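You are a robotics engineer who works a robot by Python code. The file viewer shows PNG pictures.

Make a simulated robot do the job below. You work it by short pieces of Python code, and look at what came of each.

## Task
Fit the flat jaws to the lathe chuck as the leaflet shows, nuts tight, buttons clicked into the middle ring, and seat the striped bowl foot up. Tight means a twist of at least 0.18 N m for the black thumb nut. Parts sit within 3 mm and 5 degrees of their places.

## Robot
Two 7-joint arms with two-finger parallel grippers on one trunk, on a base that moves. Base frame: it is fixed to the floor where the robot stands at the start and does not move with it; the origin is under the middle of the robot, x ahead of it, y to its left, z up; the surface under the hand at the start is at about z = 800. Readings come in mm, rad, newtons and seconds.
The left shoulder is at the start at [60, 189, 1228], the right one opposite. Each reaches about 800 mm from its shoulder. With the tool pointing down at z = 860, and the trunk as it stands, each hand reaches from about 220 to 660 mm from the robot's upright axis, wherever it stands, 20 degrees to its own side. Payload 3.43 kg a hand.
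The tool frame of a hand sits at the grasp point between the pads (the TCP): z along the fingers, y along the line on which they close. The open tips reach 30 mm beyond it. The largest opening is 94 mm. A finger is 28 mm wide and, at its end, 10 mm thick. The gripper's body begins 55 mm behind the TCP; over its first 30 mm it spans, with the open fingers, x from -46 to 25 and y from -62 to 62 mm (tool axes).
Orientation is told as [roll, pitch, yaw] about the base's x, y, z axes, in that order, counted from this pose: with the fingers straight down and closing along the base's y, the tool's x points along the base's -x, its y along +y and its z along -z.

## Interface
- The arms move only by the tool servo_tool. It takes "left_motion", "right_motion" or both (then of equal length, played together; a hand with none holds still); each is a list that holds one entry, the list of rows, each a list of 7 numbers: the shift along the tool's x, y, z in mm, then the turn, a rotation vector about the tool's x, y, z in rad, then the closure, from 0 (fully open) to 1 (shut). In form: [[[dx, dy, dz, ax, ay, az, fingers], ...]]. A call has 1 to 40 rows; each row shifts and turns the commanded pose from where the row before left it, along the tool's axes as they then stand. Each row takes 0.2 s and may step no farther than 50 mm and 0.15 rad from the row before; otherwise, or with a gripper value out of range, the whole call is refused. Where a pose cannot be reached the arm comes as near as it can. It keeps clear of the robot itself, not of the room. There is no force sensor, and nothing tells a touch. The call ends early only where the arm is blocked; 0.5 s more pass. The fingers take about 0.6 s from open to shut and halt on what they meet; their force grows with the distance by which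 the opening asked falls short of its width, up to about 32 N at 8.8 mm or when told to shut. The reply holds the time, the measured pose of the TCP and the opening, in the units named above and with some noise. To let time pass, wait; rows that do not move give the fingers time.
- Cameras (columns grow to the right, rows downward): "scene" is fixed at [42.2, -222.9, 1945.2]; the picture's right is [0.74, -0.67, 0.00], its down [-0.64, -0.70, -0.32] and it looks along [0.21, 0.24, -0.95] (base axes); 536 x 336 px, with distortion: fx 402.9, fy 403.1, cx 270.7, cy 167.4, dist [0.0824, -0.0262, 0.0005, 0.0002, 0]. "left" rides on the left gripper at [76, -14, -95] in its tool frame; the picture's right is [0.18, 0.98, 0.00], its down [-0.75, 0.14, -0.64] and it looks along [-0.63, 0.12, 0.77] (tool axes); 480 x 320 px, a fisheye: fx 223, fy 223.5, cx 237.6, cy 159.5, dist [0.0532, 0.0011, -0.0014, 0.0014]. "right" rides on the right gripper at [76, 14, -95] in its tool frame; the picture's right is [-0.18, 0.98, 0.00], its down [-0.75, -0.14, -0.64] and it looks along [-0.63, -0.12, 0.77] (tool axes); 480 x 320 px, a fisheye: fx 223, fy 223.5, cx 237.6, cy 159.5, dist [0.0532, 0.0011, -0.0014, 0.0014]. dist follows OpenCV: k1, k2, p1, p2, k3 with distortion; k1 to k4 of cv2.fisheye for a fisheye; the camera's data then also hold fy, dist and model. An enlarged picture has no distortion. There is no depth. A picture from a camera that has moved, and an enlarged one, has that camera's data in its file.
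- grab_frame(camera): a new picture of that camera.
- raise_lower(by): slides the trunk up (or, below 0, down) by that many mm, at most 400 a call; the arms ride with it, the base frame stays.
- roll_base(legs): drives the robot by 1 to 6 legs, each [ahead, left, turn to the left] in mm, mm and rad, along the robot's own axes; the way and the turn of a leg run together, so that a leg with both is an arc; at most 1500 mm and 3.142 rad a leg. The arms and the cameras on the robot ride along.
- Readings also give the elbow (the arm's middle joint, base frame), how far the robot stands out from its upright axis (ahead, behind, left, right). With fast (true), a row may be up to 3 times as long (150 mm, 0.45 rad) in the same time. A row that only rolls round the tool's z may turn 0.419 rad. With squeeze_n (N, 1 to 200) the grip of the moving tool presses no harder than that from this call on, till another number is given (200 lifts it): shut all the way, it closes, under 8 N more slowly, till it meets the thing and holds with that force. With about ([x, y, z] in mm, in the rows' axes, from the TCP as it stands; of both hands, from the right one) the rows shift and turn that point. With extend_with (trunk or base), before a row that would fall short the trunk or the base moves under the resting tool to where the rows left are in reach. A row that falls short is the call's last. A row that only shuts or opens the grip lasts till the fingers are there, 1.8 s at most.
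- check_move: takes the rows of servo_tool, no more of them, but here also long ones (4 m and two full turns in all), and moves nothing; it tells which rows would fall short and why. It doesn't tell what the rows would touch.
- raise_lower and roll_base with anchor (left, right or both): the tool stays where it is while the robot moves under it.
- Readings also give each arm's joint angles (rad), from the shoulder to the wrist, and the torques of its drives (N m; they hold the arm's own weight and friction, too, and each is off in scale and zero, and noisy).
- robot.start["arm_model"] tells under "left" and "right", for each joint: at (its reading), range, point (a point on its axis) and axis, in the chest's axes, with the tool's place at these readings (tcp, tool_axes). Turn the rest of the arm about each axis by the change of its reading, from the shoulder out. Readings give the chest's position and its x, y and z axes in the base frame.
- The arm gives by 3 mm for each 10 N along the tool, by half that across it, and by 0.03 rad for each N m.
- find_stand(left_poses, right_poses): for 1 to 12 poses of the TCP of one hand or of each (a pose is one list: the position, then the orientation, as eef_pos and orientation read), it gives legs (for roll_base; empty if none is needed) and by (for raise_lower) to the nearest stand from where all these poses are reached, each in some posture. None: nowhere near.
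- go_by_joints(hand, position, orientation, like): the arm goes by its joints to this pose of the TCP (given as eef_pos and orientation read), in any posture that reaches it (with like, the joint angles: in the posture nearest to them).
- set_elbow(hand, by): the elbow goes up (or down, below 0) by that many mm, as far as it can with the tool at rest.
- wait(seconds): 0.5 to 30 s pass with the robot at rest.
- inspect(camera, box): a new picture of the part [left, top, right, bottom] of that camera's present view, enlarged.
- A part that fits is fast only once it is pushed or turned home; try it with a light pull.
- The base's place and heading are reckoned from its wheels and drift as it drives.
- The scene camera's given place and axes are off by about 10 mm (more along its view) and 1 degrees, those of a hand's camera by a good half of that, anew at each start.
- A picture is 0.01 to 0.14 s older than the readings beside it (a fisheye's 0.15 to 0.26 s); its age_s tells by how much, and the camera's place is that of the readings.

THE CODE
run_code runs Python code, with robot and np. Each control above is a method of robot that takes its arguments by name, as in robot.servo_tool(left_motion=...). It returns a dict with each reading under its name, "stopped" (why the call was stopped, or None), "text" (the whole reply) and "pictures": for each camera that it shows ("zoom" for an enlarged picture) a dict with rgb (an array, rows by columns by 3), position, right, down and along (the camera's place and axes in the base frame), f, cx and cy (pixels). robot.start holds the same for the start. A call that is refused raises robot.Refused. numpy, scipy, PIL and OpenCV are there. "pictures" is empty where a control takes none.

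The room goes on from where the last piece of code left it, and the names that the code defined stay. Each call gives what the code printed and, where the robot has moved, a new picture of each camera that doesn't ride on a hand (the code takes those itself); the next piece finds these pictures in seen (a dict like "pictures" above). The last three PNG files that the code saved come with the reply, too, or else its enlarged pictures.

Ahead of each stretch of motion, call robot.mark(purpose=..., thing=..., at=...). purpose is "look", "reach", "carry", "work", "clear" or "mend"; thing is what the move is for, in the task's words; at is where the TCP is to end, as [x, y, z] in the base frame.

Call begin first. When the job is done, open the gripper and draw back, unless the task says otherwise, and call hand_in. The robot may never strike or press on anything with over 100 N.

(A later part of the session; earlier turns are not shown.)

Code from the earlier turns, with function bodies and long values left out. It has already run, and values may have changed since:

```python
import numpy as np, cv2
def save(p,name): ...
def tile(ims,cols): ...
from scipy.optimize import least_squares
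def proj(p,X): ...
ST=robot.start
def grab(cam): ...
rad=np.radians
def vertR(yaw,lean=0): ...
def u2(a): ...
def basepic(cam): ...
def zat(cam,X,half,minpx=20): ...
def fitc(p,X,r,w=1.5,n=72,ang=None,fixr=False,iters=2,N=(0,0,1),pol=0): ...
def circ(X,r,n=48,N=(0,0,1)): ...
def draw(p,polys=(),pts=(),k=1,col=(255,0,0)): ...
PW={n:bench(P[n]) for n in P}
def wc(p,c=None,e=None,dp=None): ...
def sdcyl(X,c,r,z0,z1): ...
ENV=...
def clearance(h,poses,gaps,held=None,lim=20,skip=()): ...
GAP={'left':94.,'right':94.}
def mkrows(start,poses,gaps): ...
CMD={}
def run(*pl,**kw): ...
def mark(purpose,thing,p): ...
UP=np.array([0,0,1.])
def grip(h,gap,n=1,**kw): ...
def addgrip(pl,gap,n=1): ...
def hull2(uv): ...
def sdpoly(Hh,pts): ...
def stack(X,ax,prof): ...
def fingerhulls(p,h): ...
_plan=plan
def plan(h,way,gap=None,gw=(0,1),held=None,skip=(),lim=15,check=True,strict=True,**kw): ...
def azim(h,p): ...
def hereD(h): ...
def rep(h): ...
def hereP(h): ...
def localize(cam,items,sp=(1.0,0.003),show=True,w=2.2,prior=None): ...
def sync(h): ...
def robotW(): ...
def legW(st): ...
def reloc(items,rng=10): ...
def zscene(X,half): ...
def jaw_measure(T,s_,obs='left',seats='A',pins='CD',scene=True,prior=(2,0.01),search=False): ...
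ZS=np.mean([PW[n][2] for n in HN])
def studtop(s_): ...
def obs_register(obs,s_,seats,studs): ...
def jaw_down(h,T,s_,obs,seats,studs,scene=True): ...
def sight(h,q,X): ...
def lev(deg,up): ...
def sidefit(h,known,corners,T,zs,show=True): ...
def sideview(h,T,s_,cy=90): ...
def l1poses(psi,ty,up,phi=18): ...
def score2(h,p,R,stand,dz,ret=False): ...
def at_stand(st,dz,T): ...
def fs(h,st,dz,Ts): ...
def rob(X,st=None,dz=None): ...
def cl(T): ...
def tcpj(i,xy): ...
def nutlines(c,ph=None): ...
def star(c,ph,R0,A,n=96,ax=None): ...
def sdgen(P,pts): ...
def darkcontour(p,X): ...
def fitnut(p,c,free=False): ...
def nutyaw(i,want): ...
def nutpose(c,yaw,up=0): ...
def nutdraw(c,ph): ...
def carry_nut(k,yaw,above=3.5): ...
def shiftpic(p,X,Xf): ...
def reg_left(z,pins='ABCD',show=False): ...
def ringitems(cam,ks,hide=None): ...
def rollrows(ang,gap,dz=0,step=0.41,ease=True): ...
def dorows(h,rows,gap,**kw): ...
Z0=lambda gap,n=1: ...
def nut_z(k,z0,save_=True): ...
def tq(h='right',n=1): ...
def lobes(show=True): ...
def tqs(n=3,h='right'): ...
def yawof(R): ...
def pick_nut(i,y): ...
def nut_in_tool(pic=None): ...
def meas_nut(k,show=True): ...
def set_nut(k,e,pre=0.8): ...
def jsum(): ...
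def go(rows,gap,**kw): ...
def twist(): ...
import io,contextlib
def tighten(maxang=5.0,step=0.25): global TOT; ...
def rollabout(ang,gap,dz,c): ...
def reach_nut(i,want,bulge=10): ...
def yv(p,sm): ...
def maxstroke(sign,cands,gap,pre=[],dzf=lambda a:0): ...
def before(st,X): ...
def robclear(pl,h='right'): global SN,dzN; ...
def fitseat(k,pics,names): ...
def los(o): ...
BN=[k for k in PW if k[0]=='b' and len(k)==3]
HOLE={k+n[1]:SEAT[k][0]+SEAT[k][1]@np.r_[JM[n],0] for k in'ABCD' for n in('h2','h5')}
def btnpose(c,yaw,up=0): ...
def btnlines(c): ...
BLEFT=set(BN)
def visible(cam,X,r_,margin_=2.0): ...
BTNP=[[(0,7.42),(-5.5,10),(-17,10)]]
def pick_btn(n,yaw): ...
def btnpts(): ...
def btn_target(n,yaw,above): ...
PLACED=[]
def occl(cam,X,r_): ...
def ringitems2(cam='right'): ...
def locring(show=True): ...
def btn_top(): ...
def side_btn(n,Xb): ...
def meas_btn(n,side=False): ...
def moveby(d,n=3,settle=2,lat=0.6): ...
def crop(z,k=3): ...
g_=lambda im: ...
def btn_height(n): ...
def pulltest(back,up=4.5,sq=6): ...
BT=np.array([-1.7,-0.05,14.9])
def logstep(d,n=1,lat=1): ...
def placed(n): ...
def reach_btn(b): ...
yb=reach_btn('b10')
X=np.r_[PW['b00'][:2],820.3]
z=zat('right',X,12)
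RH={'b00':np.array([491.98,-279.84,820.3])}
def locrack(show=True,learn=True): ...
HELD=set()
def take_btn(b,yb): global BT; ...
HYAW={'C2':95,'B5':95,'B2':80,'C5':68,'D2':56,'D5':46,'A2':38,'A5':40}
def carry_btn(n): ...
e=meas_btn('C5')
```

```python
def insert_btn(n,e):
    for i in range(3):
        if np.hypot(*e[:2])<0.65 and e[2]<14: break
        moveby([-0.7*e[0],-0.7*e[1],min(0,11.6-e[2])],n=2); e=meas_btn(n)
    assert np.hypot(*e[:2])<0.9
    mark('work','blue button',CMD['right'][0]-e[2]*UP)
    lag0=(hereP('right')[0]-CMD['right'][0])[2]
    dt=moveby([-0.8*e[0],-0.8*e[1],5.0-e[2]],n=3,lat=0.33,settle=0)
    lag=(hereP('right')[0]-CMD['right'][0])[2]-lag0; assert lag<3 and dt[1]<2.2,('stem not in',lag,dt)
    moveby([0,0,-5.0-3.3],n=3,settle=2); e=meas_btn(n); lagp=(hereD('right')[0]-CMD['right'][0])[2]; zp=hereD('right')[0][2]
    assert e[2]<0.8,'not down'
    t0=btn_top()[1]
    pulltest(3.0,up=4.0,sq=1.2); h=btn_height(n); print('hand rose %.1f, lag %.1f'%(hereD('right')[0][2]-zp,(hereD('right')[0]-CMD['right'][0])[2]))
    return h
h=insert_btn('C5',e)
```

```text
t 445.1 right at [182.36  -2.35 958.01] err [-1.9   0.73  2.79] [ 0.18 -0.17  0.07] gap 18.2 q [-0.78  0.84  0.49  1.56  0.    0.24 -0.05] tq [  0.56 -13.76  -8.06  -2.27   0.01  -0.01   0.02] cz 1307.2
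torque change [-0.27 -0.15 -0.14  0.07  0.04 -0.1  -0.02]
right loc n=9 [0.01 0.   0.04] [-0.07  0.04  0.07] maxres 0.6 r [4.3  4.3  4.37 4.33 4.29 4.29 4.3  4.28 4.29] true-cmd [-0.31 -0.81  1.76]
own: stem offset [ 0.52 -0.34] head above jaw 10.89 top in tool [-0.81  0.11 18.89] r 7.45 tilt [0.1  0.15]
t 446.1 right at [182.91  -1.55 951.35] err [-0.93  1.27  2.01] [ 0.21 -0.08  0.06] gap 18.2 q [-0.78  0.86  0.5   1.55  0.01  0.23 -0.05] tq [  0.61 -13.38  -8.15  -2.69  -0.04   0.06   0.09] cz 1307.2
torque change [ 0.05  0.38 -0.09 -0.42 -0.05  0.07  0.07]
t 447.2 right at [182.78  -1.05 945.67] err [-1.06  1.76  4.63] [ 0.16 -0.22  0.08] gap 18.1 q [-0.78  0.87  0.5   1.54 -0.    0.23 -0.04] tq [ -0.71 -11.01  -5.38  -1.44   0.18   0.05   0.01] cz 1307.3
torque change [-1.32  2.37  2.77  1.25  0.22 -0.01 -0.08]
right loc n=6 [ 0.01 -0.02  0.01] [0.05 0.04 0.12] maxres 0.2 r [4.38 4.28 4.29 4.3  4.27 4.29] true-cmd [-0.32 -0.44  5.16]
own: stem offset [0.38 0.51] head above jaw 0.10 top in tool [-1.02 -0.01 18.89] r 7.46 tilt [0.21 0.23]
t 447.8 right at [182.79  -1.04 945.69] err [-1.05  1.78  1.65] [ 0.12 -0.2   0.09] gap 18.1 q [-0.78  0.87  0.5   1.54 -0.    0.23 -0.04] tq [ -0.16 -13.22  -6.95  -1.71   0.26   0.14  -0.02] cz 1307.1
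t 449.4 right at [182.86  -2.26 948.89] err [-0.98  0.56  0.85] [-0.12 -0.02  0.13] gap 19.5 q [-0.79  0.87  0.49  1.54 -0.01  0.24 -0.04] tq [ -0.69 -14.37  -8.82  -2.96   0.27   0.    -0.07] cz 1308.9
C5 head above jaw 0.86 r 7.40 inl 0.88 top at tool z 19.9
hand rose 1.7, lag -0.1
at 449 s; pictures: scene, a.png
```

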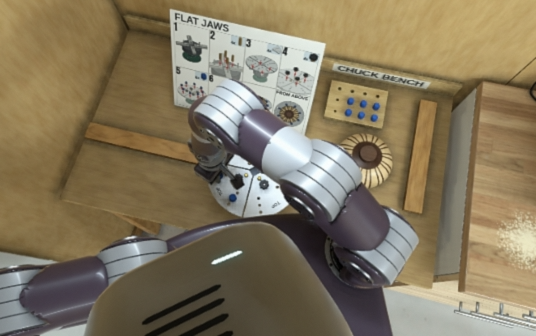

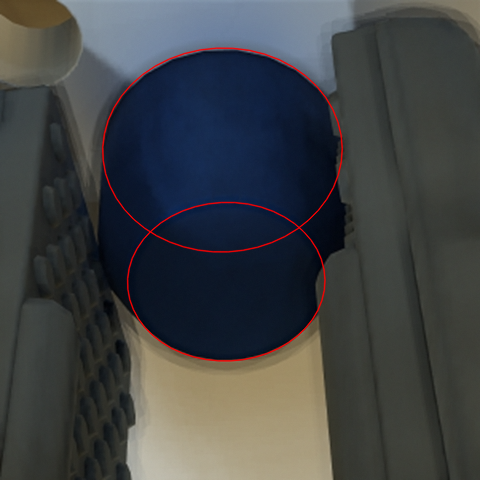

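```python
def btn_height(n):
    "height of a button that stands in hole n: by its place along the hole's axis and by its apparent size"
    locring(show=False); best=None; z=zat('right',HOLE[n]+14*UP,22); o=wc(z)['position']
    for h0 in(0,2.5,5):
        Xf,rr,rms,inl=fitc(z,HOLE[n]+(17.3+h0)*UP,7.45,1.6,iters=3); d=Xf-o; t=((HOLE[n]-o)[:2]@d[:2])/(d[:2]@d[:2]); X=o+t*d
        if best is None or inl-abs(rr*t-7.45)>best[0]: best=(inl-abs(rr*t-7.45),X,rr*t,inl)
    _,X,rr,inl=best; p,R=hereD('right'); h1=X[2]-17.3-HOLE[n][2]; h2=(o+(X-o)*7.45/rr)[2]-17.3-HOLE[n][2]
    print(n,'head above jaw %.2f / by size %.2f'%(h1,h2),'inl %.2f'%inl)
    save(draw(z,[circ(X,7.45),circ(HOLE[n],10)]),'a.png'); return (h1+h2)/2
def do_btn(b,n):
    yb=reach_btn(b); locrack(); take_btn(b,yb); carry_btn(n); e=meas_btn(n); h=insert_btn(n,e); print('RESULT',n,h)
    assert h<0.9,'came up'
    placed(n)
placed('C5'); do_btn('b01','B5')
zl2=zat('left',HOLE['B5']+6*UP,14); save(g_(zl2['rgb']),'b.png')
```

```text
right 15 rows; clearance {('finger', 'btnC5'): (-0.7, 0), ('finger', 'b01'): (6.1, 14), ('finger', 'b02'): (8.4, 14)}
t 449.9 right at [181.72  -0.36 950.19] err [-2.12  2.45  2.16] [0.21 0.08 0.14] gap 28.7 q [-0.79  0.86  0.5   1.55  0.02  0.23 -0.07] tq [  1.13 -13.82  -7.85  -2.23   0.09  -0.08  -0.04] cz 1308.5
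t 453.6 right at [ 492.54 -316.81  874.17] err [0.18 2.68 2.74] [0.11 0.03 0.05] gap 30.0 q [0.29 1.33 0.3  1.02 0.01 0.49 0.  ] tq [  0.63 -16.51  -8.48  -3.2    0.04  -0.03   0.02] cz 1308.5
right loc n=5 [-0.43 -1.05  1.43] [0.   0.04 0.12] maxres 2.0 r [7.47 7.47 4.57 7.48 7.47] true-cmd [-0.86  0.87  2.94]
t 455.3 right at [ 492.32 -318.36  852.25] err [-0.1   1.06 -2.18] [0.09 0.14 0.1 ] gap 18.5 q [ 0.29  1.41  0.29  0.95  0.    0.5  -0.  ] tq [  0.55 -16.53  -8.82  -3.81   0.05   0.03   0.01] cz 1308.5
right loc n=4 [ 0.71 -1.2  -0.27] [-0.03  0.01  0.03] maxres 0.8 r [7.46 4.57 7.47 7.47] true-cmd [-0.17 -0.81 -1.47]
top in tool [-0.59 -0.04 15.53] [-0.4  -0.01 15.28] inl 0.75
right 17 rows; clearance {('finger', 'b02'): (11.6, 0), ('held', 'jawB'): (4.2, 16)}
t 459.4 right at [ 130.38 -127.12  955.61] err [-0.07  0.71 -0.53] [ 0.18  0.15 -0.06] gap 18.1 q [-0.76  0.65  0.72  1.96 -0.03 -0.18 -0.51] tq [  0.69 -10.02  -5.83  -0.25   0.13   0.01  -0.05] cz 1307.7
right loc n=9 [ 0.02 -0.02  0.01] [0.06 0.06 0.17] maxres 0.6 r [4.27 4.27 4.29 4.29 4.28 4.35 4.32 4.31 4.26] true-cmd [ 1.38 -1.5  -0.9 ]
own: stem offset [ 1.39 -1.39] head above jaw 12.61 top in tool [-0.42 -0.16 15.43] r 7.48 tilt [-0.17  0.27]
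t 460.3 right at [ 129.23 -126.95  954.98] err [-0.25 -0.1  -0.15] [ 0.22  0.24 -0.14] gap 18.1 q [-0.76  0.65  0.72  1.95 -0.04 -0.18 -0.5 ] tq [  0.75 -10.24  -5.99  -0.38   0.02  -0.02   0.  ] cz 1307.7
torque change [ 0.06 -0.22 -0.16 -0.13 -0.11 -0.03  0.05]
right loc n=9 [ 0.02 -0.01 -0.03] [0.08 0.02 0.2 ] maxres 0.3 r [4.27 4.28 4.3  4.29 4.28 4.35 4.33 4.3  4.27] true-cmd [ 1.21 -0.92 -0.89]
own: stem offset [0.21 0.18] head above jaw 11.61 top in tool [-0.41 -0.15 15.43] r 7.49 tilt [-0.21  0.29]
t 461.1 right at [ 128.79 -126.46  948.1 ] err [-0.53  0.54 -0.42] [ 0.39  0.1  -0.03] gap 18.6 q [-0.77  0.67  0.73  1.94 -0.03 -0.2  -0.5 ] tq [ 0.46 -9.62 -5.03  0.27 -0.13  0.39  0.03] cz 1307.7
torque change [-0.29  0.62  0.96  0.65 -0.15  0.41  0.03]
t 462.2 right at [ 128.89 -125.85  943.24] err [-0.42  1.15  3.02] [ 0.43 -0.01 -0.08] gap 18.6 q [-0.77  0.69  0.73  1.92 -0.02 -0.21 -0.51] tq [ 0.82 -6.54 -2.1   1.89 -0.09  1.1   0.07] cz 1307.9
torque change [0.36 3.08 2.93 1.62 0.04 0.71 0.04]
right loc n=7 [ 0.   -0.02  0.04] [-0.04  0.01  0.17] maxres 0.3 r [4.28 4.29 4.28 4.28 4.34 4.32 4.3 ] true-cmd [ 1.2  -0.46  2.47]
own: stem offset [0.06 0.63] head above jaw 0.06 top in tool [-0.48 -0.05 15.43] r 7.47 tilt [-0.03  0.41]
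t 462.7 right at [ 128.95 -125.77  943.24] err [-0.36  1.23  0.02] [ 0.37  0.09 -0.06] gap 18.6 q [-0.77  0.69  0.73  1.92 -0.02 -0.2  -0.51] tq [ 0.5  -9.05 -3.64  1.19  0.1   0.55  0.01] cz 1307.6
t 464.2 right at [ 128.86 -126.88  946.15] err [-0.46  0.13 -1.07] [ 0.14 -0.06  0.01] gap 19.7 q [-0.77  0.68  0.73  1.93 -0.01 -0.2  -0.52] tq [ -0.07 -10.62  -5.59   0.62   0.07   0.39  -0.07] cz 1307.9
B5 head above jaw 0.55 / by size 0.06 inl 0.86
hand rose 2.2, lag -2.3
RESULT B5 0.30240700079684757
at 464 s; pictures: scene, a.png, b.png
```

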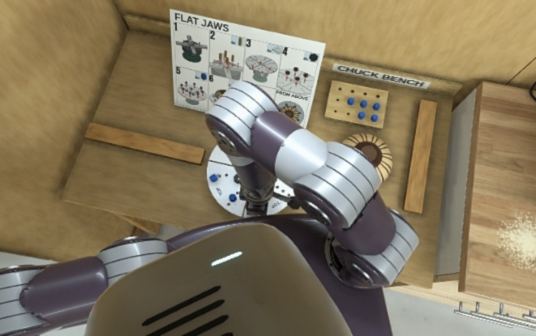

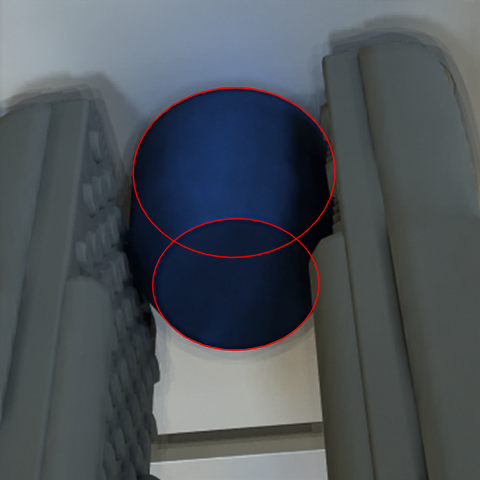

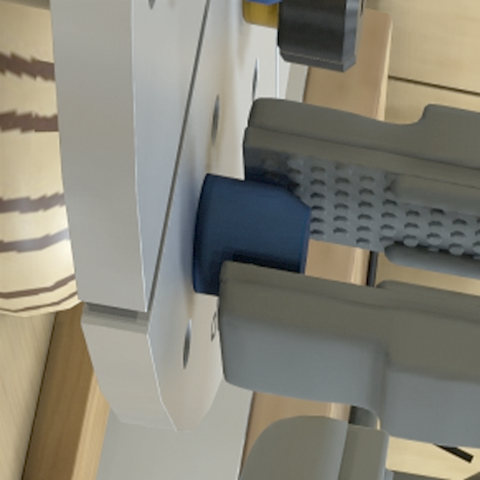

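```python
def quiet(f,*a):
    buf=io.StringIO()
    try:
        with contextlib.redirect_stdout(buf): return f(*a)
    finally:
        print('\n'.join(l[:170] for l in buf.getvalue().split('\n') if l.startswith(('own','top in','RESULT','hand rose','torque','right 1','right 2','STOP')) or 'above jaw' in l))
quiet(do_btn,'b11','D2'); rep('right')
```

```text
right 17 rows; clearance {('finger', 'btnB5'): (-0.7, 0), ('finger', 'b11'): (6.1, 16), ('finger', 'b12'): (8.4, 16)}
top in tool [ 0.41 -0.01 16.36] [ 0.74  0.05 15.92] inl 0.79
right 15 rows; clearance {('finger', 'b12'): (11.5, 0), ('held', 'jawD'): (4.2, 14)}
own: stem offset [ 2.9  -2.81] head above jaw 11.72 top in tool [ 0.66 -0.03 16.18] r 7.45 tilt [ 0.07 -0.1 ]
torque change [ 0.2   0.14  0.03  0.11  0.07 -0.1  -0.03]
own: stem offset [0.31 0.35] head above jaw 11.40 top in tool [ 0.66 -0.01 16.18] r 7.46 tilt [ 0.09 -0.08]
torque change [-0.41 -0.02 -0.18  0.02  0.08 -0.11 -0.02]
torque change [-0.62  2.04  1.84  0.82  0.12 -0.01  0.03]
own: stem offset [0.35 0.31] head above jaw 0.16 top in tool [ 0.66 -0.02 16.18] r 7.46 tilt [ 0.03 -0.02]
D2 head above jaw 0.78 / by size 0.39 inl 0.90
hand rose 3.3, lag -2.2
RESULT D2 0.5834888486083969
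t 479.4 right at [256.39  -1.12 948.58] err [ 1.87 -0.19 -0.5 ] [-0.03  0.12  0.28] gap 19.4 q [-0.62  0.94  0.46  1.39  0.    0.36 -0.  ] tq [  0.22 -15.89  -9.22  -2.99   0.16   0.17  -0.02] cz 1307.9
at 479 s; pictures: scene, a.png
```

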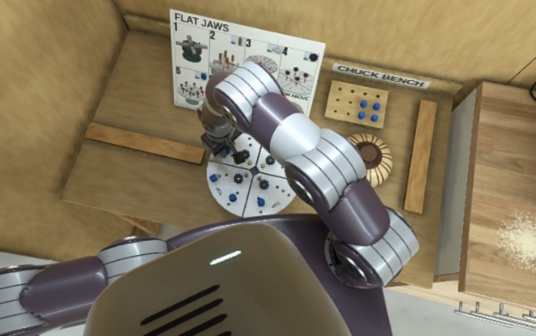

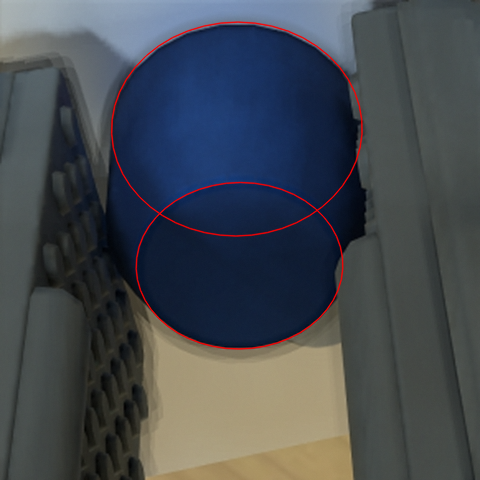

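```python
quiet(do_btn,'b02','B2'); rep('right')
zl2=zat('left',HOLE['B2']+6*UP,14); save(g_(zl2['rgb']),'b.png')
```

```text
right 15 rows; clearance {('finger', 'btnD2'): (0.4, 0), ('finger', 'b03'): (8.4, 14), ('finger', 'b02'): (6.1, 14)}
top in tool [-0.83 -0.06 18.28] [ 0.08  0.1  17.06] inl 0.86
right 16 rows; clearance {('finger', 'b03'): (11.7, 0), ('held', 'jawB'): (4.2, 15)}
own: stem offset [ 1.8  -0.35] head above jaw 12.53 top in tool [-0.32 -0.   17.79] r 7.47 tilt [-0.01  0.18]
torque change [ 0.46 -0.26 -0.62 -0.24  0.11  0.07  0.  ]
own: stem offset [ 1.09 -0.45] head above jaw 12.04 top in tool [-0.32 -0.   17.79] r 7.48 tilt [0.03 0.27]
torque change [-0.14  0.59  0.41  0.32  0.01  0.   -0.01]
own: stem offset [0.07 0.34] head above jaw 12.57 top in tool [-0.33 -0.   17.79] r 7.48 tilt [0.03 0.29]
torque change [-0.29 -0.71  0.74  0.54 -0.02  0.09 -0.03]
torque change [ 0.27  2.84  1.89  0.48  0.01  0.4  -0.04]
own: stem offset [0.21 0.71] head above jaw -0.19 top in tool [-0.37 -0.04 17.79] r 7.49 tilt [0.17 0.39]
B2 head above jaw 0.76 / by size 0.33 inl 0.86
hand rose 2.7, lag -0.7
RESULT B2 0.5484638801789856
t 495.7 right at [ 180.66 -179.1   947.59] err [ 0.89  0.44 -0.67] [ 0.06 -0.01  0.05] gap 19.4 q [-0.46  0.69  0.7   2.   -0.01 -0.25 -0.56] tq [  0.68 -10.79  -5.79   0.28   0.11   0.13  -0.04] cz 1308.2
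at 496 s; pictures: scene, a.png, b.png
```

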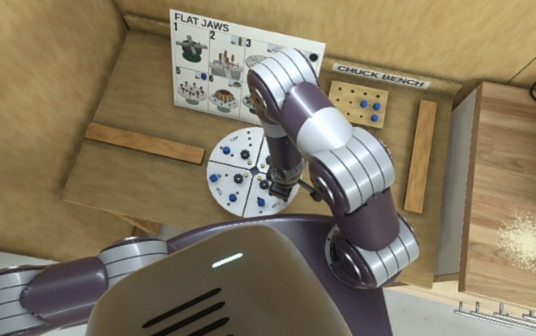

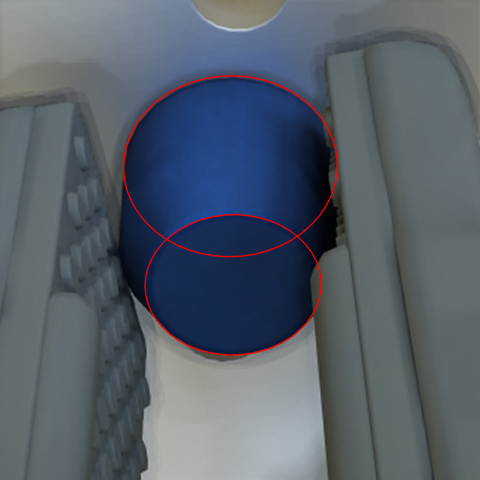

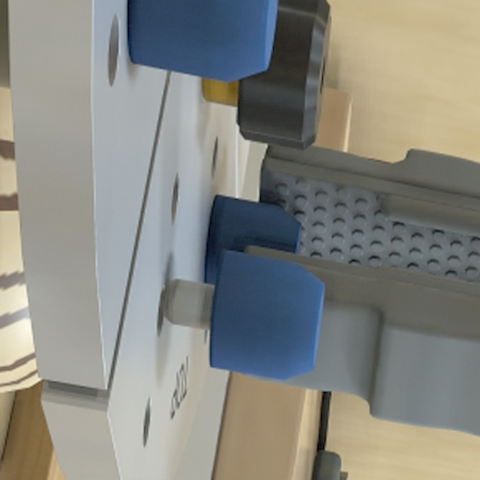

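```python
ims=[]
for n in('C2','C5','B5','D2'):
    z=zscene(HOLE[n]+10*UP,22); ims.append(draw(z,[circ(HOLE[n]+17.3*UP,7.45),circ(HOLE[n],10)]))
    for h0 in(0,8):
        Xf,rr,rms,inl=fitc(z,HOLE[n]+(17.3+h0)*UP,7.45,1.5,iters=3); print(n,h0,(Xf-HOLE[n]).round(2),round(rr,2),round(inl,2))
save(tile(ims,2),'a.png')
z1=zat('left',HOLE['B5']+8*UP,12); z2=zat('left',HOLE['C2']+8*UP,12); z3=zat('right',HOLE['B5']+10*UP,22)
L=lambda n:[circ(HOLE[n],4.25),circ(HOLE[n]+17.3*UP,7.45)]
save(tile([g_(draw(z1,L('B5'))),g_(draw(z2,L('C2'))),g_(draw(z3,L('B5'))),grab('right')['rgb']],4),'b.png')
```

```text
C2 0 [ 0.67  0.4  17.3 ] 7.98 0.58
C2 8 [-1.2  -0.66 25.3 ] 7.95 0.56
C5 0 [-0.16  0.83 17.3 ] 7.58 0.53
C5 8 [-0.8   0.49 25.3 ] 7.62 0.47
B5 0 [ 0.34 -0.43 17.3 ] 8.38 0.53
B5 8 [ 0.11 -1.65 25.3 ] 7.25 0.6
D2 0 [ 0.82  0.46 17.3 ] 7.67 0.81
D2 8 [-1.91 -1.09 25.3 ] 7.62 0.79
at 496 s; pictures: a.png, b.png
```

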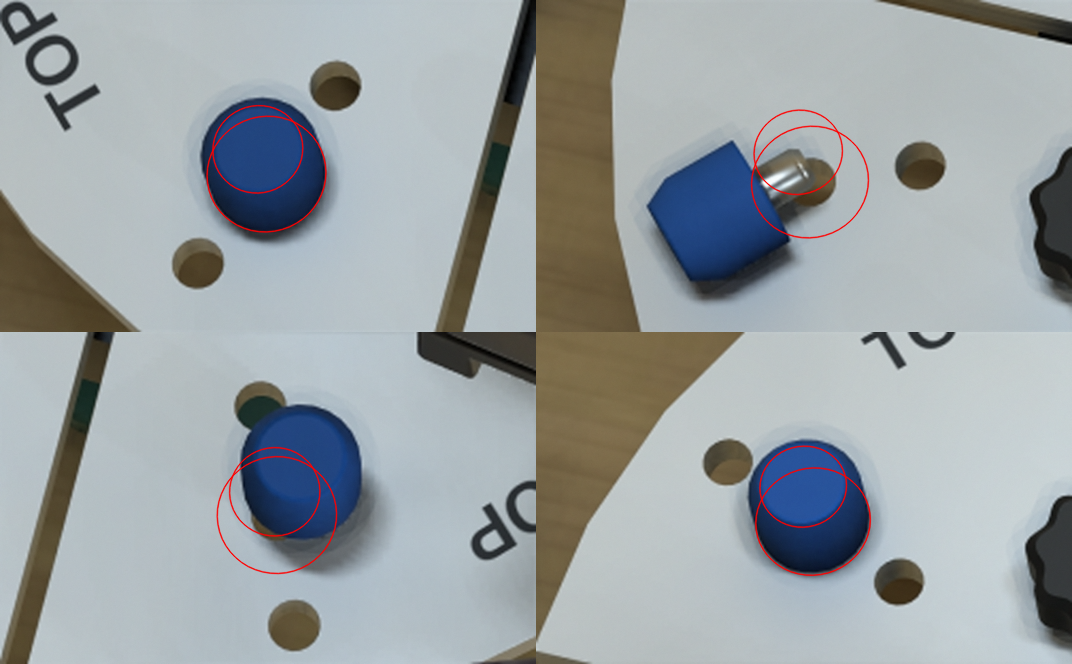

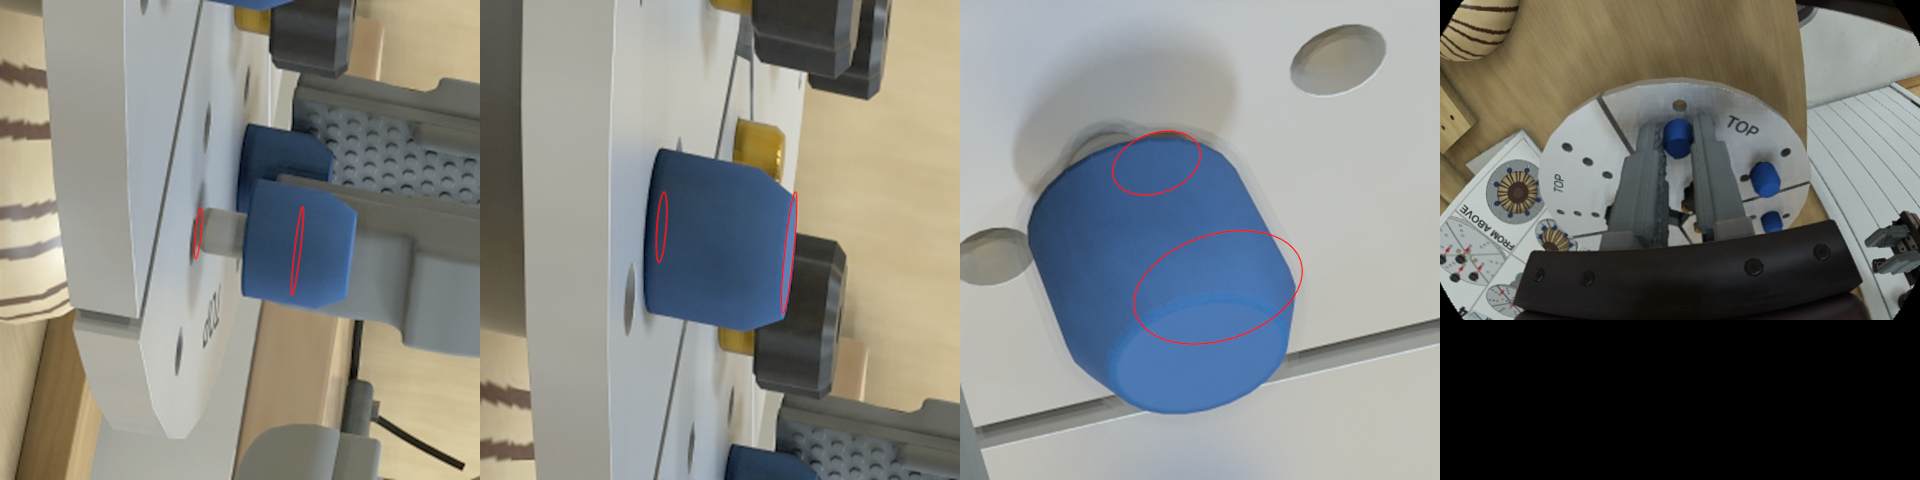

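```python
p0,R0_=CMD['right']; tst=_plan('right',[(p0+16*UP,R0_,8,110),(p0+[10,-5,32],R0_,20,170),(p0+[150,-90,30],R0_,0)],30,(0,1),None,(),10,False)
print('opening asked in the first retreat rows',[round(94*(1-r[6]),1) for r in tst['rows'][:4]])
def axframe(u):
    u=u/np.linalg.norm(u); a=np.cross(u,UP if abs(u[2])<0.9 else [1,0,0]); a/=np.linalg.norm(a); return u,a,np.cross(u,a)
def btn_hull(q,X,u,part):
    "X: centre of the head's underside, u: toward the stem"
    prof=[(-17.3,7.45),(-11.6,10),(0,10)] if part==0 else [(0,4),(8.5,4),(9.3,3.3)]
    u,a,b=axframe(u); t=np.linspace(0,2*np.pi,40,endpoint=False)
    return hull2(proj(q,np.concatenate([X+s_*u+r_*(np.outer(np.cos(t),a)+np.outer(np.sin(t),b)) for s_,r_ in prof])))
def bluecontour(p,X):
    v=cv2.GaussianBlur(p['rgb'].astype(np.float32),(0,0),1.0); b=(v[...,2]-v[...,0])/(v[...,2]+v[...,0]+20); m=(b>0.17).astype(np.uint8)
    n,lab=cv2.connectedComponents(m); uv=proj(wc(p),X)[0].round().astype(int); l=lab[uv[1],uv[0]]; assert l>0
    cs=cv2.findContours((lab==l).astype(np.uint8),cv2.RETR_EXTERNAL,cv2.CHAIN_APPROX_NONE)[0]; return max(cs,key=len)[::3,0].astype(float)
def fitbtn(pics,X,u,sp=(3,3,3),sa=(0.2,0.2),mask=None):
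    u0,a,b=axframe(np.array(u,float)); data=[(wc(p),bluecontour(p,X-8*u0)) for p in pics]
    if mask:
        data=[(q,pts[np.min([sdpoly(H_,pts) for H_ in fingerhulls(p,p['cam'])],0)>4]) if p['cam']==mask else (q,pts) for (q,pts),p in zip(data,pics)]
    def model(x): uu=u0+a*x[3]*sa[0]+b*x[4]*sa[1]; return X+x[:3]*sp,uu/np.linalg.norm(uu)
    def res(x):
        Xc,uu=model(x); r=[x]
        for q,pts in data: pxmm=q['f']/((Xc-q['position'])@q['along']); d=(sdpoly(btn_hull(q,Xc,uu,0),pts)/pxmm-x[5]*0.15)/0.25; r.append(np.sign(d)*np.sqrt(np.log1p(d*d))*np.sqrt(60/len(pts)))
        return np.concatenate(r)
    def res0(x):
        Xc,uu=model(x); return np.concatenate([x]+[sdpoly(btn_hull(q,Xc,uu,0),pts)/(q['f']/((Xc-q['position'])@q['along']))/1.0 for q,pts in data])
    s=least_squares(res,least_squares(res0,np.zeros(6),loss='soft_l1').x); Xc,uu=model(s.x); ims=[]
    for p,(q,pts) in zip(pics,data):
        im=p['rgb'].copy()
        for k in(0,1): cv2.polylines(im,[np.round(btn_hull(q,Xc,uu,k)*16).astype(np.int32)],True,(255,0,0),1,cv2.LINE_AA,4)
        ims.append(im)
    print('button at',Xc,'axis heading %.1f pitch %.1f'%(np.degrees(np.arctan2(uu[1],uu[0])),np.degrees(np.arcsin(uu[2]))),'inl %.2f'%(np.abs(s.fun[6:])<0.6).mean()); return Xc,uu,ims
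zc5=zscene(HOLE['C5']+[-5,10,10],24); XL,uL,im1=fitbtn([zc5],HOLE['C5']+[-7,7,10],u2(rad(-47)),sp=(4,4,0.2),sa=(0.2,0.05))
zb5=zscene(HOLE['B5']+[3,-3,15],22); XB,uB,im2=fitbtn([zb5],HOLE['B5']+[4,-4,9.3],-UP,sp=(4,4,0.2),sa=(0.03,0.03))
zd2=zscene(HOLE['D2']+[0,0,9],20); XD,uD,im3=fitbtn([zd2],HOLE['D2'],-UP,sp=(0.15,0.15,2),sa=(0.005,0.005))
zc2=zscene(HOLE['C2']+[0,0,9],20); XC,uC,im4=fitbtn([zc2],HOLE['C2'],-UP,sp=(0.15,0.15,2),sa=(0.005,0.005))
print(XL-HOLE['C5'],XB-HOLE['B5'],XD-HOLE['D2'],XC-HOLE['C2'])
save(tile(im1+im2+im3+im4,2),'a.png')
```

```text
opening asked in the first retreat rows [17.6, 30.0, 30.0, 30.0]
button at [177.37   3.22 919.91] axis heading -44.3 pitch -2.4 inl 0.97
button at [ 134.97 -130.85  919.21] axis heading -136.4 pitch -88.4 inl 0.91
button at [256.53  -3.1  911.65] axis heading 179.7 pitch -89.9 inl 0.98
button at [131.7  -54.21 910.09] axis heading -176.0 pitch -89.9 inl 1.00
[-6.33  5.87 10.  ] [ 4.54 -3.54  9.3 ] [ 0.05 -0.04  1.74] [ 0.04 -0.06  0.18]
at 496 s; pictures: a.png
```

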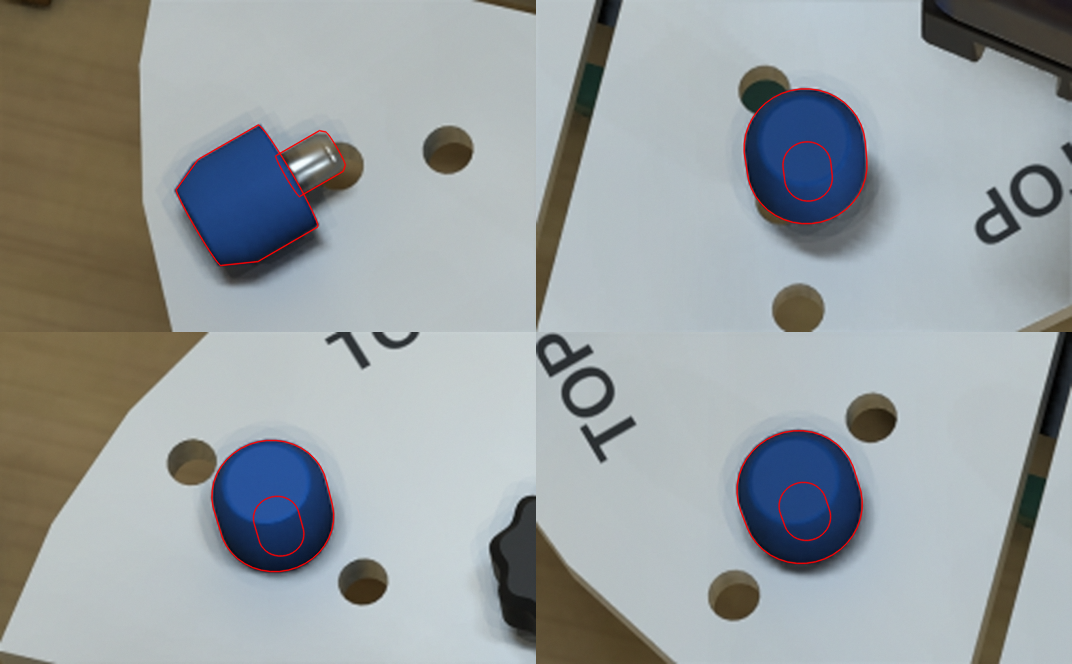

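```python
for n in('C5','B5','D2'): PLACED.remove(n)
ENV['btnC5']=lambda X:np.minimum(sdcyl(X,XL-8*uL,15,ZS+10,ZS+31),sdcyl(X,XL+5*uL,7,ZS+10,ZS+25))
ENV['btnB5']=lambda X:sdcyl(X,XB,10.1,ZS+10,XB[2]+17.5); ENV['btnD2']=lambda X:sdcyl(X,HOLE['D2'],10.1,ZS+10,ZS+29.3)
def release_btn():
    mark('clear','blue button',CMD['right'][0]+25*UP); grip('right',30,1); assert ST['right_finger_gap']>28
def reach_btn(b):
    if GAP['right']<25: release_btn()
    p0,R0_=CMD['right']; y0=yawof(R0_); yb=2 if b[2]=='0' else np.degrees(azim('right',PW[b])); Th=btnpose(PW[b],yb,17)
    mid=np.array([365,min(-277,PW[b][1]+45),972.])
    way=[(p0+16*UP,R0_,8,110),(p0+32*UP+np.r_[(mid-p0)[:2]*0.08,0],R0_,20,170),(mid,vertR(rad(y0*0.25+yb*0.75)),90),(Th[0]+[-8,-6*(b[2]=='0'),38],Th[1],32),(*Th,0,100)]
    pl=plan('right',way,gap=30,lim=12,w=0.7,v=240); rc=robclear(pl); assert min(rc)>8,rc
    assert all(94*(1-r[6])>29.5 for r in pl['rows'])
    cl_=clearance('right',pl['poses'][2:],30,lim=12); assert all(v[0]>(5 if k[1][0]=='b' else 9) for k,v in cl_.items()),cl_
    mark('reach','blue button',btnpose(PW[b],yb)[0]); addgrip(pl,30,3); run(pl); return yb
def hop(top,yaw,zc=None,gap=32):
    "from a released button to just above another one on the chuck"
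    p0,R0_=CMD['right']; Th=btnpose(top,yaw,18); zc=max(Th[0][2]+6,975) if zc is None else zc; d=(Th[0]-p0)*[1,1,0]
    way=[(p0+15*UP,R0_,6,100),(np.r_[(p0+0.12*d)[:2],zc],R0_,14,160),(np.r_[(p0+0.9*d)[:2],zc],Th[1],12),(*Th,0,90)]
    pl=plan('right',way,gap=gap,lim=12,w=0.7,v=200); rc=robclear(pl); assert min(rc)>8,rc
    assert all(94*(1-r[6])>29.5 for r in pl['rows'])
    cl_=clearance('right',pl['poses'][2:],gap,lim=12); assert all(v[0]>4.5 for k,v in cl_.items()),cl_
    addgrip(pl,gap,3); run(pl)
release_btn()
mark('mend','blue button',btnpose(XB+17.3*UP,95)[0]); hop(XB+17.3*UP,95)
PLACED.append('B5'); locring(); PLACED.remove('B5')
zr_=zat('right',XB+9*UP,20); zl_=zat('left',XB+5*UP,16)
XB2,uB2,ims=fitbtn([zr_,zb5],XB,-UP,sp=(2,2,0.3),sa=(0.03,0.03),mask='right'); print(XB2-XB)
zb2=zscene(HOLE['B2']+[0,0,9],20); save(tile(ims+[zl_['rgb'],zat('left',HOLE['B2']+[0,0,8],14)['rgb']],2),'a.png')
```

```text
t 496.3 right at [ 180.85 -179.11  949.34] err [1.08 0.42 1.07] [0.14 0.   0.03] gap 29.7 q [-0.46  0.69  0.7   2.   -0.01 -0.25 -0.57] tq [  0.45 -10.09  -5.45  -0.06   0.08   0.    -0.04] cz 1308.2
right 5 rows; clearance {('finger', 'btnB2'): (3.8, 0), ('finger', 'btnB5'): (7.3, 4)}
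t 498.0 right at [ 135.63 -130.32  971.56] err [1.01 0.57 0.05] [ 0.31 -0.09  0.07] gap 31.6 q [-0.74  0.62  0.66  2.02 -0.01 -0.17 -0.55] tq [  0.94 -10.36  -5.9    0.38  -0.02   0.     0.07] cz 1308.2
right loc n=12 [0. 0. 0.] [-0.08 -0.03  0.24] maxres 0.6 r [4.27 4.28 4.3  4.3  4.3  4.36 4.35 4.3  4.26 4.25 4.26 4.26] true-cmd [ 2.13 -0.58 -0.58]
button at [ 134.96 -130.89  919.52] axis heading -105.4 pitch -88.6 inl 0.97
[-0.01 -0.04  0.31]
at 498 s; pictures: scene, a.png
```

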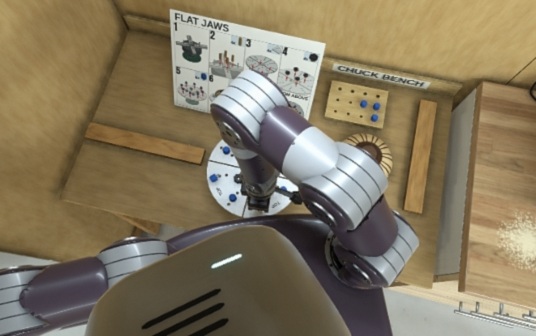

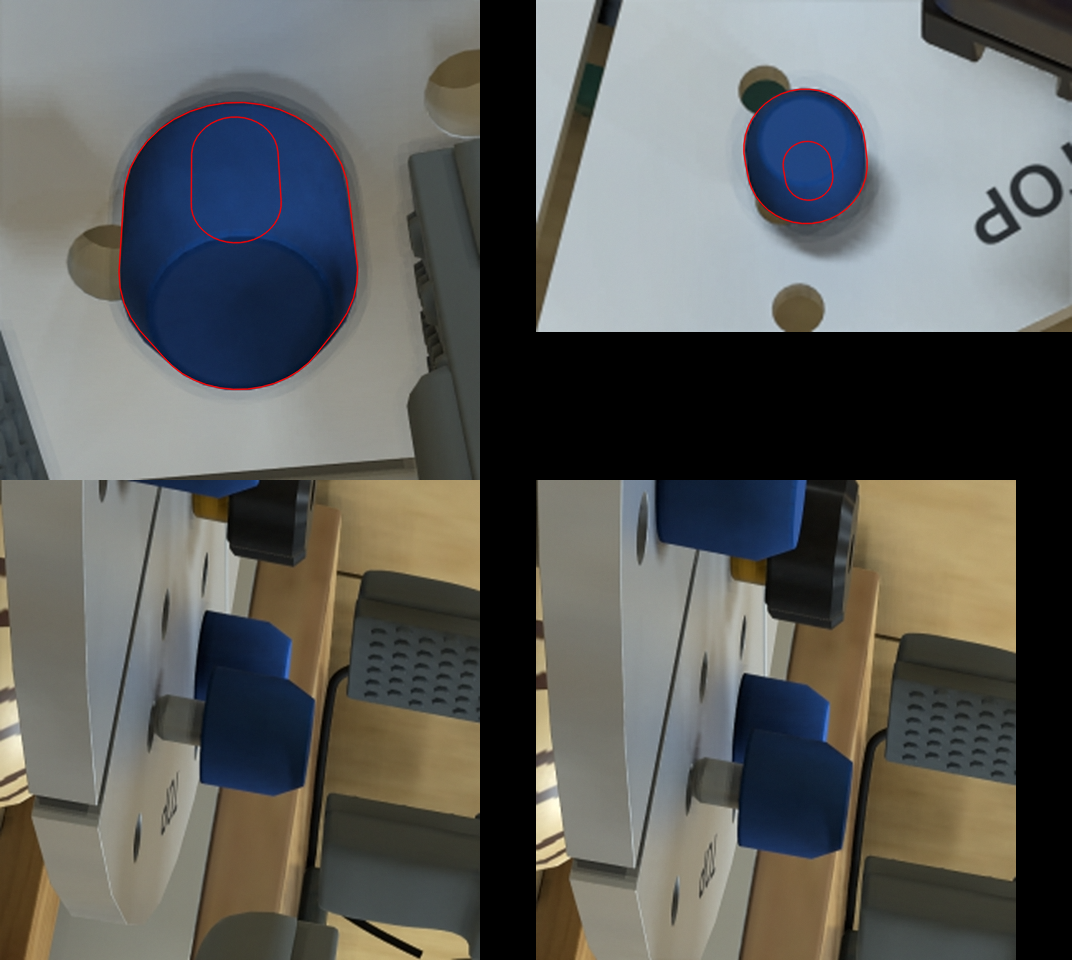

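```python
top=XB2+17.3*UP; Tg=btnpose(top,95); sync('right')
pl=plan('right',[(Tg[0]+12*UP,Tg[1],6),(*Tg,0,50)],check=False); addgrip(pl,32,2); run(pl)
PLACED.append('B5'); locring(); PLACED.remove('B5'); p,R=hereD('right'); z=zat('right',top-8*UP,20); Xf,rr,rms,inl=fitc(z,top,7.45,1.8,iters=3); t=R.T@(Xf-p); print('top in tool',t,rr,inl)
if abs(t[1])>1.2: moveby(R[:,1]*t[1]*0.7,n=1)
grip('right',0,2,squeeze_n=200)
PLACED.append('B5'); locring(); PLACED.remove('B5'); p,R=hereD('right'); z=zat('right',top-8*UP,20); Xf,rr,rms,inl=fitc(z,top,7.45,1.8,iters=3); BT=R.T@(Xf-p); print('top in tool',BT,rr,inl)
save(tile([draw(z,[circ(Xf,7.45),circ(Xf-17.3*UP,10)]),zat('left',XB+5*UP,16)['rgb']],2),'b.png')
```

```text
t 499.5 right at [ 132.1  -129.59  955.57] err [-2.51  1.33  1.76] [0.12 0.07 0.1 ] gap 31.6 q [-0.75  0.69  0.65  2.   -0.01 -0.21 -0.54] tq [  0.48 -10.42  -5.46  -0.26  -0.01  -0.04   0.  ] cz 1308.2
right loc n=9 [ 0.02 -0.02 -0.03] [ 0.14 -0.03  0.18] maxres 0.5 r [4.27 4.27 4.29 4.29 4.27 4.35 4.26 4.29 4.26] true-cmd [-0.44 -1.11  0.9 ]
top in tool [-1.28 -0.98 17.91] 7.441799574156481 0.9305555555555556
t 500.2 right at [ 133.43 -129.6   956.05] err [-1.18  1.32  2.23] [ 0.15 -0.01  0.1 ] gap 18.3 q [-0.75  0.69  0.65  2.   -0.01 -0.21 -0.55] tq [  0.22 -10.4   -5.58  -0.19   0.02   0.02   0.01] cz 1308.2
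right loc n=7 [ 0.02 -0.01 -0.07] [ 0.06 -0.03  0.18] maxres 0.7 r [4.28 4.27 4.29 4.29 4.28 4.35 4.28] true-cmd [-0.66 -0.63  0.75]
top in tool [-1.48 -0.05 17.75] 7.463346820248317 0.8194444444444444
at 500 s; pictures: scene, b.png
```

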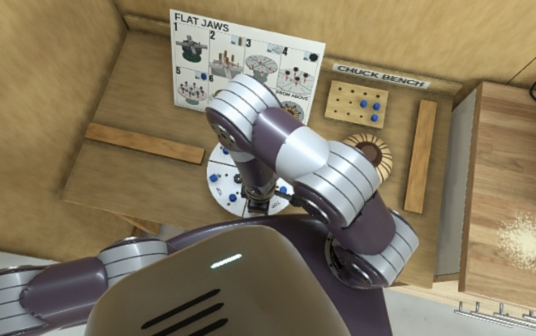

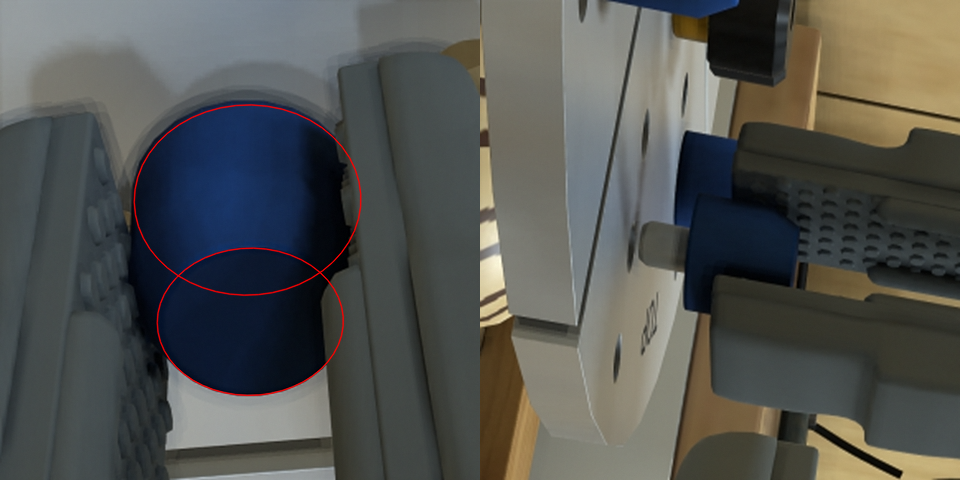

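```python
ENV.pop('btnB5'); d=HOLE['B5']-Xf; p,R=CMD['right']
poses=[(p+[0,0,2],R),(p+np.r_[d[:2]*0.5,3],R),(p+np.r_[d[:2],2.8],R)]; pl=dict(h='right',rows=mkrows((p,R),poses,0),end=poses[-1],gap=0); addgrip(pl,0,2); run(pl)
e=meas_btn('B5',True)
h=quiet(insert_btn,'B5',e); print(h)
save(g_(zat('left',HOLE['B5']+6*UP,14)['rgb']),'b.png')
```

```text
t 501.4 right at [ 128.11 -127.16  959.48] err [-3.05  1.06  2.86] [ 0.18 -0.1   0.18] gap 18.3 q [-0.77  0.68  0.65  2.01 -0.01 -0.2  -0.53] tq [  0.43 -10.51  -5.91  -0.07   0.08   0.09  -0.03] cz 1308.2
right loc n=8 [ 0.02 -0.01 -0.03] [0.   0.03 0.08] maxres 0.7 r [4.27 4.28 4.29 4.28 4.29 4.36 4.26 4.27] true-cmd [-1.03 -1.31  0.53]
own: stem offset [-0.31 -0.57] head above jaw 12.20 top in tool [-1.5  -0.07 17.75] r 7.48 tilt [0.08 0.2 ]
side: across 0.15 (own -0.60) z 12.92 inl 0.86 [(np.float64(-5.0), np.float64(12.0)), (np.float64(-5.0), np.float64(13.0)), (np.float64(-5.0), np.float64(11.0))]
torque change [ 0.65  0.15  0.79  0.04  0.14 -0.12  0.01]
torque change [ 0.24  1.61  0.49 -0.13 -0.22  0.08  0.1 ]
own: stem offset [0.12 0.81] head above jaw -0.52 top in tool [-1.51 -0.06 17.75] r 7.49 tilt [-0.01  0.24]
B5 head above jaw 0.44 / by size -0.30 inl 0.92
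hand rose 2.7, lag -1.0
0.068570810027893
at 505 s; pictures: scene, a.png, b.png
```

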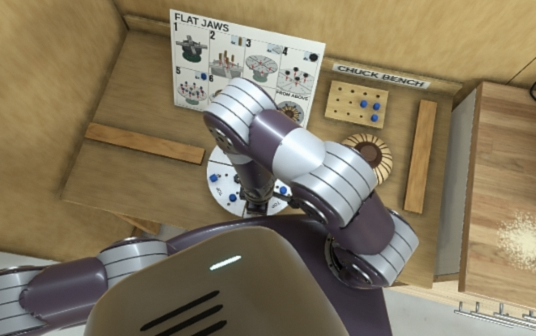

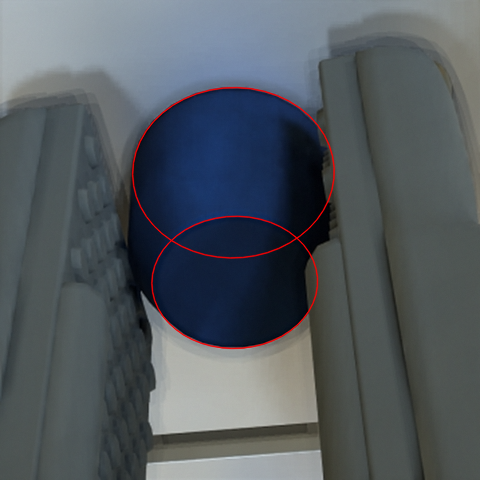

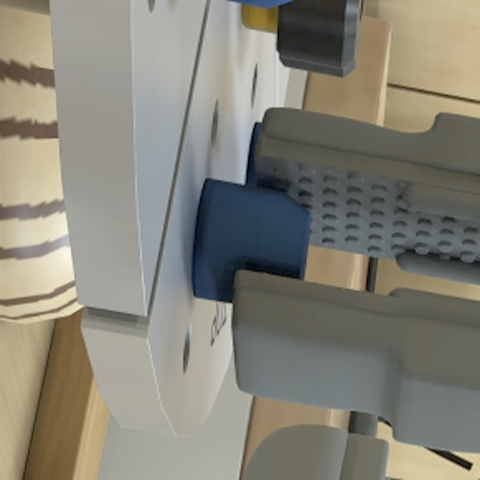

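```python
placed('B5'); release_btn()
top=HOLE['D2']+(17.3+1.6)*UP; mark('mend','blue button',btnpose(top,56)[0]); hop(top,56,zc=978)
PLACED.append('D2'); locring(); PLACED.remove('D2'); Tg=btnpose(top,56); sync('right')
pl=plan('right',[(Tg[0]+12*UP,Tg[1],6),(*Tg,0,55)],check=False); addgrip(pl,0,2); run(pl,squeeze_n=200)
PLACED.append('D2'); locring(); PLACED.remove('D2'); p,R=hereD('right'); z=zat('right',top-8*UP,20); Xf,rr,rms,inl=fitc(z,top,7.45,1.8,iters=3); o=wc(z)['position']
t1=R.T@(Xf-p); t2=R.T@(o+(Xf-o)*7.45/rr-p); BT=0.6*t1+0.4*t2; print('top in tool',t1,t2,inl,Xf-top)
ENV.pop('btnD2'); moveby([0,0,10.5],n=3); e=meas_btn('D2')
h=quiet(insert_btn,'D2',e); print(h)
```

```text
t 506.0 right at [ 130.65 -125.66  949.34] err [-0.76  2.11  1.21] [-0.16  0.07  0.28] gap 29.4 q [-0.76  0.71  0.65  1.98 -0.01 -0.2  -0.53] tq [  0.51 -10.97  -5.54  -0.02   0.09  -0.06  -0.04] cz 1307.7
right 9 rows; clearance {('finger', 'btnB5'): (5.0, 0), ('finger', 'btnD2'): (7.2, 8)}
t 508.5 right at [255.38  -2.57 963.54] err [-0.8   0.29 -0.27] [ 0.02 -0.17  0.35] gap 31.7 q [-0.62  0.94  0.34  1.51 -0.    0.34  0.  ] tq [  0.29 -15.03  -8.21  -2.84   0.01  -0.07   0.01] cz 1307.9
right loc n=9 [0.04 0.   0.03] [-0.05  0.11  0.17] maxres 0.6 r [4.28 4.29 4.3  4.34 4.33 4.32 4.29 4.32 4.33] true-cmd [ 0.03 -2.09  0.04]
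t 510.2 right at [254.84  -1.86 947.22] err [-1.34  1.    1.41] [-0.12 -0.17 -0.08] gap 18.8 q [-0.63  0.99  0.34  1.47 -0.    0.33  0.01] tq [  0.09 -14.45  -8.32  -2.94   0.02   0.03   0.  ] cz 1307.9
right loc n=10 [0.05 0.01 0.05] [-0.04  0.25  0.13] maxres 5.9 r [4.27 4.28 4.28 3.87 4.34 4.33 4.33 4.29 4.31 4.32] true-cmd [-0.33 -0.35  0.79]
top in tool [-0.97  0.16 17.79] [-0.85  0.19 17.63] 0.9027777777777778 [-0.23  0.75  0.  ]
t 511.3 right at [254.53  -0.25 957.39] err [-1.66  2.61  1.08] [-0.1  -0.09 -0.11] gap 18.8 q [-0.63  0.97  0.34  1.49 -0.    0.34  0.01] tq [  0.68 -14.79  -8.57  -3.32   0.08   0.11   0.01] cz 1307.9
torque change [ 0.59 -0.34 -0.25 -0.38  0.06  0.08  0.01]
right loc n=9 [ 0.   -0.02  0.02] [ 0.05 -0.    0.16] maxres 0.4 r [4.29 4.3  4.3  4.34 4.33 4.32 4.29 4.31 4.32] true-cmd [-1.24  0.56  0.05]
own: stem offset [-0.95  1.54] head above jaw 11.43 top in tool [-0.96  0.07 17.73] r 7.41 tilt [ 0.12 -0.06]
torque change [-0.4   0.65  0.2   0.11 -0.06 -0.12  0.07]
own: stem offset [0.98 0.98] head above jaw 12.59 top in tool [-0.95  0.08 17.73] r 7.41 tilt [ 0.03 -0.05]
torque change [ 0.31 -0.85 -0.06  0.15 -0.04  0.02 -0.12]
own: stem offset [-0.56  0.79] head above jaw 10.91 top in tool [-0.94  0.09 17.73] r 7.43 tilt [ 0.1  -0.06]
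torque change [ 0.09  0.66 -0.3  -0.13  0.04  0.03  0.04]
own: stem offset [ 0.22 -0.17] head above jaw 11.29 top in tool [-0.94  0.11 17.73] r 7.43 tilt [ 0.05 -0.05]
torque change [ 0.14  0.24  0.63  0.89  0.07  0.13 -0.04]
torque change [-0.43  4.2   3.71  1.96 -0.09  0.19  0.06]
own: stem offset [0.37 0.55] head above jaw 0.22 top in tool [-1.05  0.   17.73] r 7.49 tilt [0.02 0.23]
D2 head above jaw 0.91 / by size 0.53 inl 0.92
hand rose 1.5, lag -1.0
0.7182280283478804
at 518 s; pictures: scene, a.png
```

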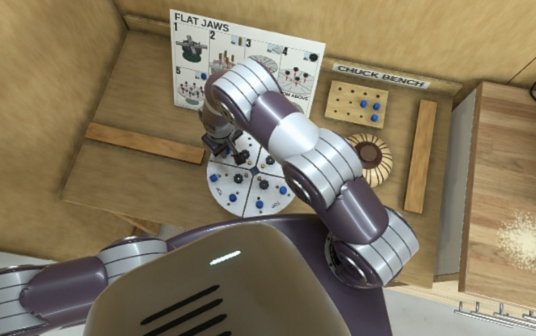

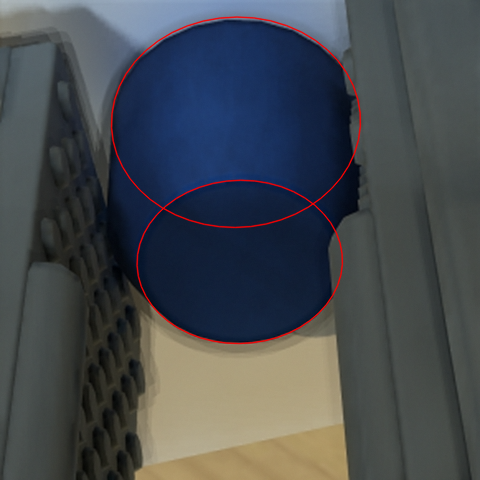

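```python
placed('D2'); locring(show=False)
zr_=zat('right',XL-5*uL,22); zc5=zscene(XL-4*uL,22)
try: XL2,uL2,ims=fitbtn([zc5,zr_],XL,uL,sp=(2,2,0.5),sa=(0.1,0.1),mask='right')
except Exception as ex: print(ex); XL2,uL2,ims=fitbtn([zc5],XL,uL,sp=(2,2,0.2),sa=(0.1,0.05)); ims+=[zr_['rgb']]
save(tile(ims,2),'a.png')
c,hd=robotW(); SN=(c[0],c[1],np.degrees(hd)); dzN=ST['chest position'][2]-1228; print(SN,ST['left_joint angles'])
hL=np.arctan2(uL2[1],uL2[0])
def axialR(head,phi,camup):
    z=np.array([np.cos(head)*np.cos(phi),np.sin(head)*np.cos(phi),-np.sin(phi)]); x=camup*np.array([np.cos(head)*np.sin(phi),np.sin(head)*np.sin(phi),np.cos(phi)])
    return np.array([x,np.cross(z,x),z]).T
for cu in(1,-1):
    for ph in(5,12,45,80,98):
        R=axialR(hL,rad(ph),cu); tip=XL2-2*uL2+[0,0,6+(ph>20)*30]; print(cu,ph,score2('left',tip-30*R[:,2],R,SN,dzN,True))
```

```text
button at [177.44   3.29 920.  ] axis heading -44.4 pitch -2.1 inl 0.85
(np.float64(-95.71528314863149), np.float64(-196.12427030388267), np.float64(20.44076386650038)) [1.689, 1.358, 0.862, 1.419, -2.609, -1.129, -1.819]
1 5 (np.float64(0.3479067721505844), array([ 0.61,  1.77,  0.08,  1.79, -1.68, -1.41,  2.65]))
1 12 (np.float64(0.3967677148652262), array([ 0.59,  1.69,  0.06,  1.92, -1.59, -1.32,  2.61]))
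1 45 (np.float64(0.4223391266004244), array([ 0.27,  0.95,  0.53,  2.11, -1.03, -0.95,  2.58]))
1 80 (np.float64(0.425725421402799), array([-0.23,  0.19,  1.23,  1.61, -1.54, -0.14, -2.5 ]))
1 98 (np.float64(0.4326261149308239), array([-0.42,  0.81,  0.29,  2.04,  2.43, -0.14, -0.  ]))
-1 5 (np.float64(0.5891485732433746), array([ 0.61,  1.63,  0.35,  1.62, -1.69, -1.42, -0.45]))
-1 12 (np.float64(0.6910002742570813), array([ 0.59,  1.54,  0.34,  1.74, -1.6 , -1.32, -0.5 ]))
-1 45 (np.float64(0.4915116341651114), array([ 0.27,  0.53,  1.15,  1.7 , -1.18, -0.85, -0.32]))
-1 80 (np.float64(0.7018957876812748), array([-0.23,  0.44,  0.87,  1.86, -0.76, -0.2 , -0.14]))
-1 98 (np.float64(0.13227738695154523), array([-0.42,  0.54,  0.76,  1.74,  2.73, -0.23,  2.84]))
at 518 s; pictures: a.png
```

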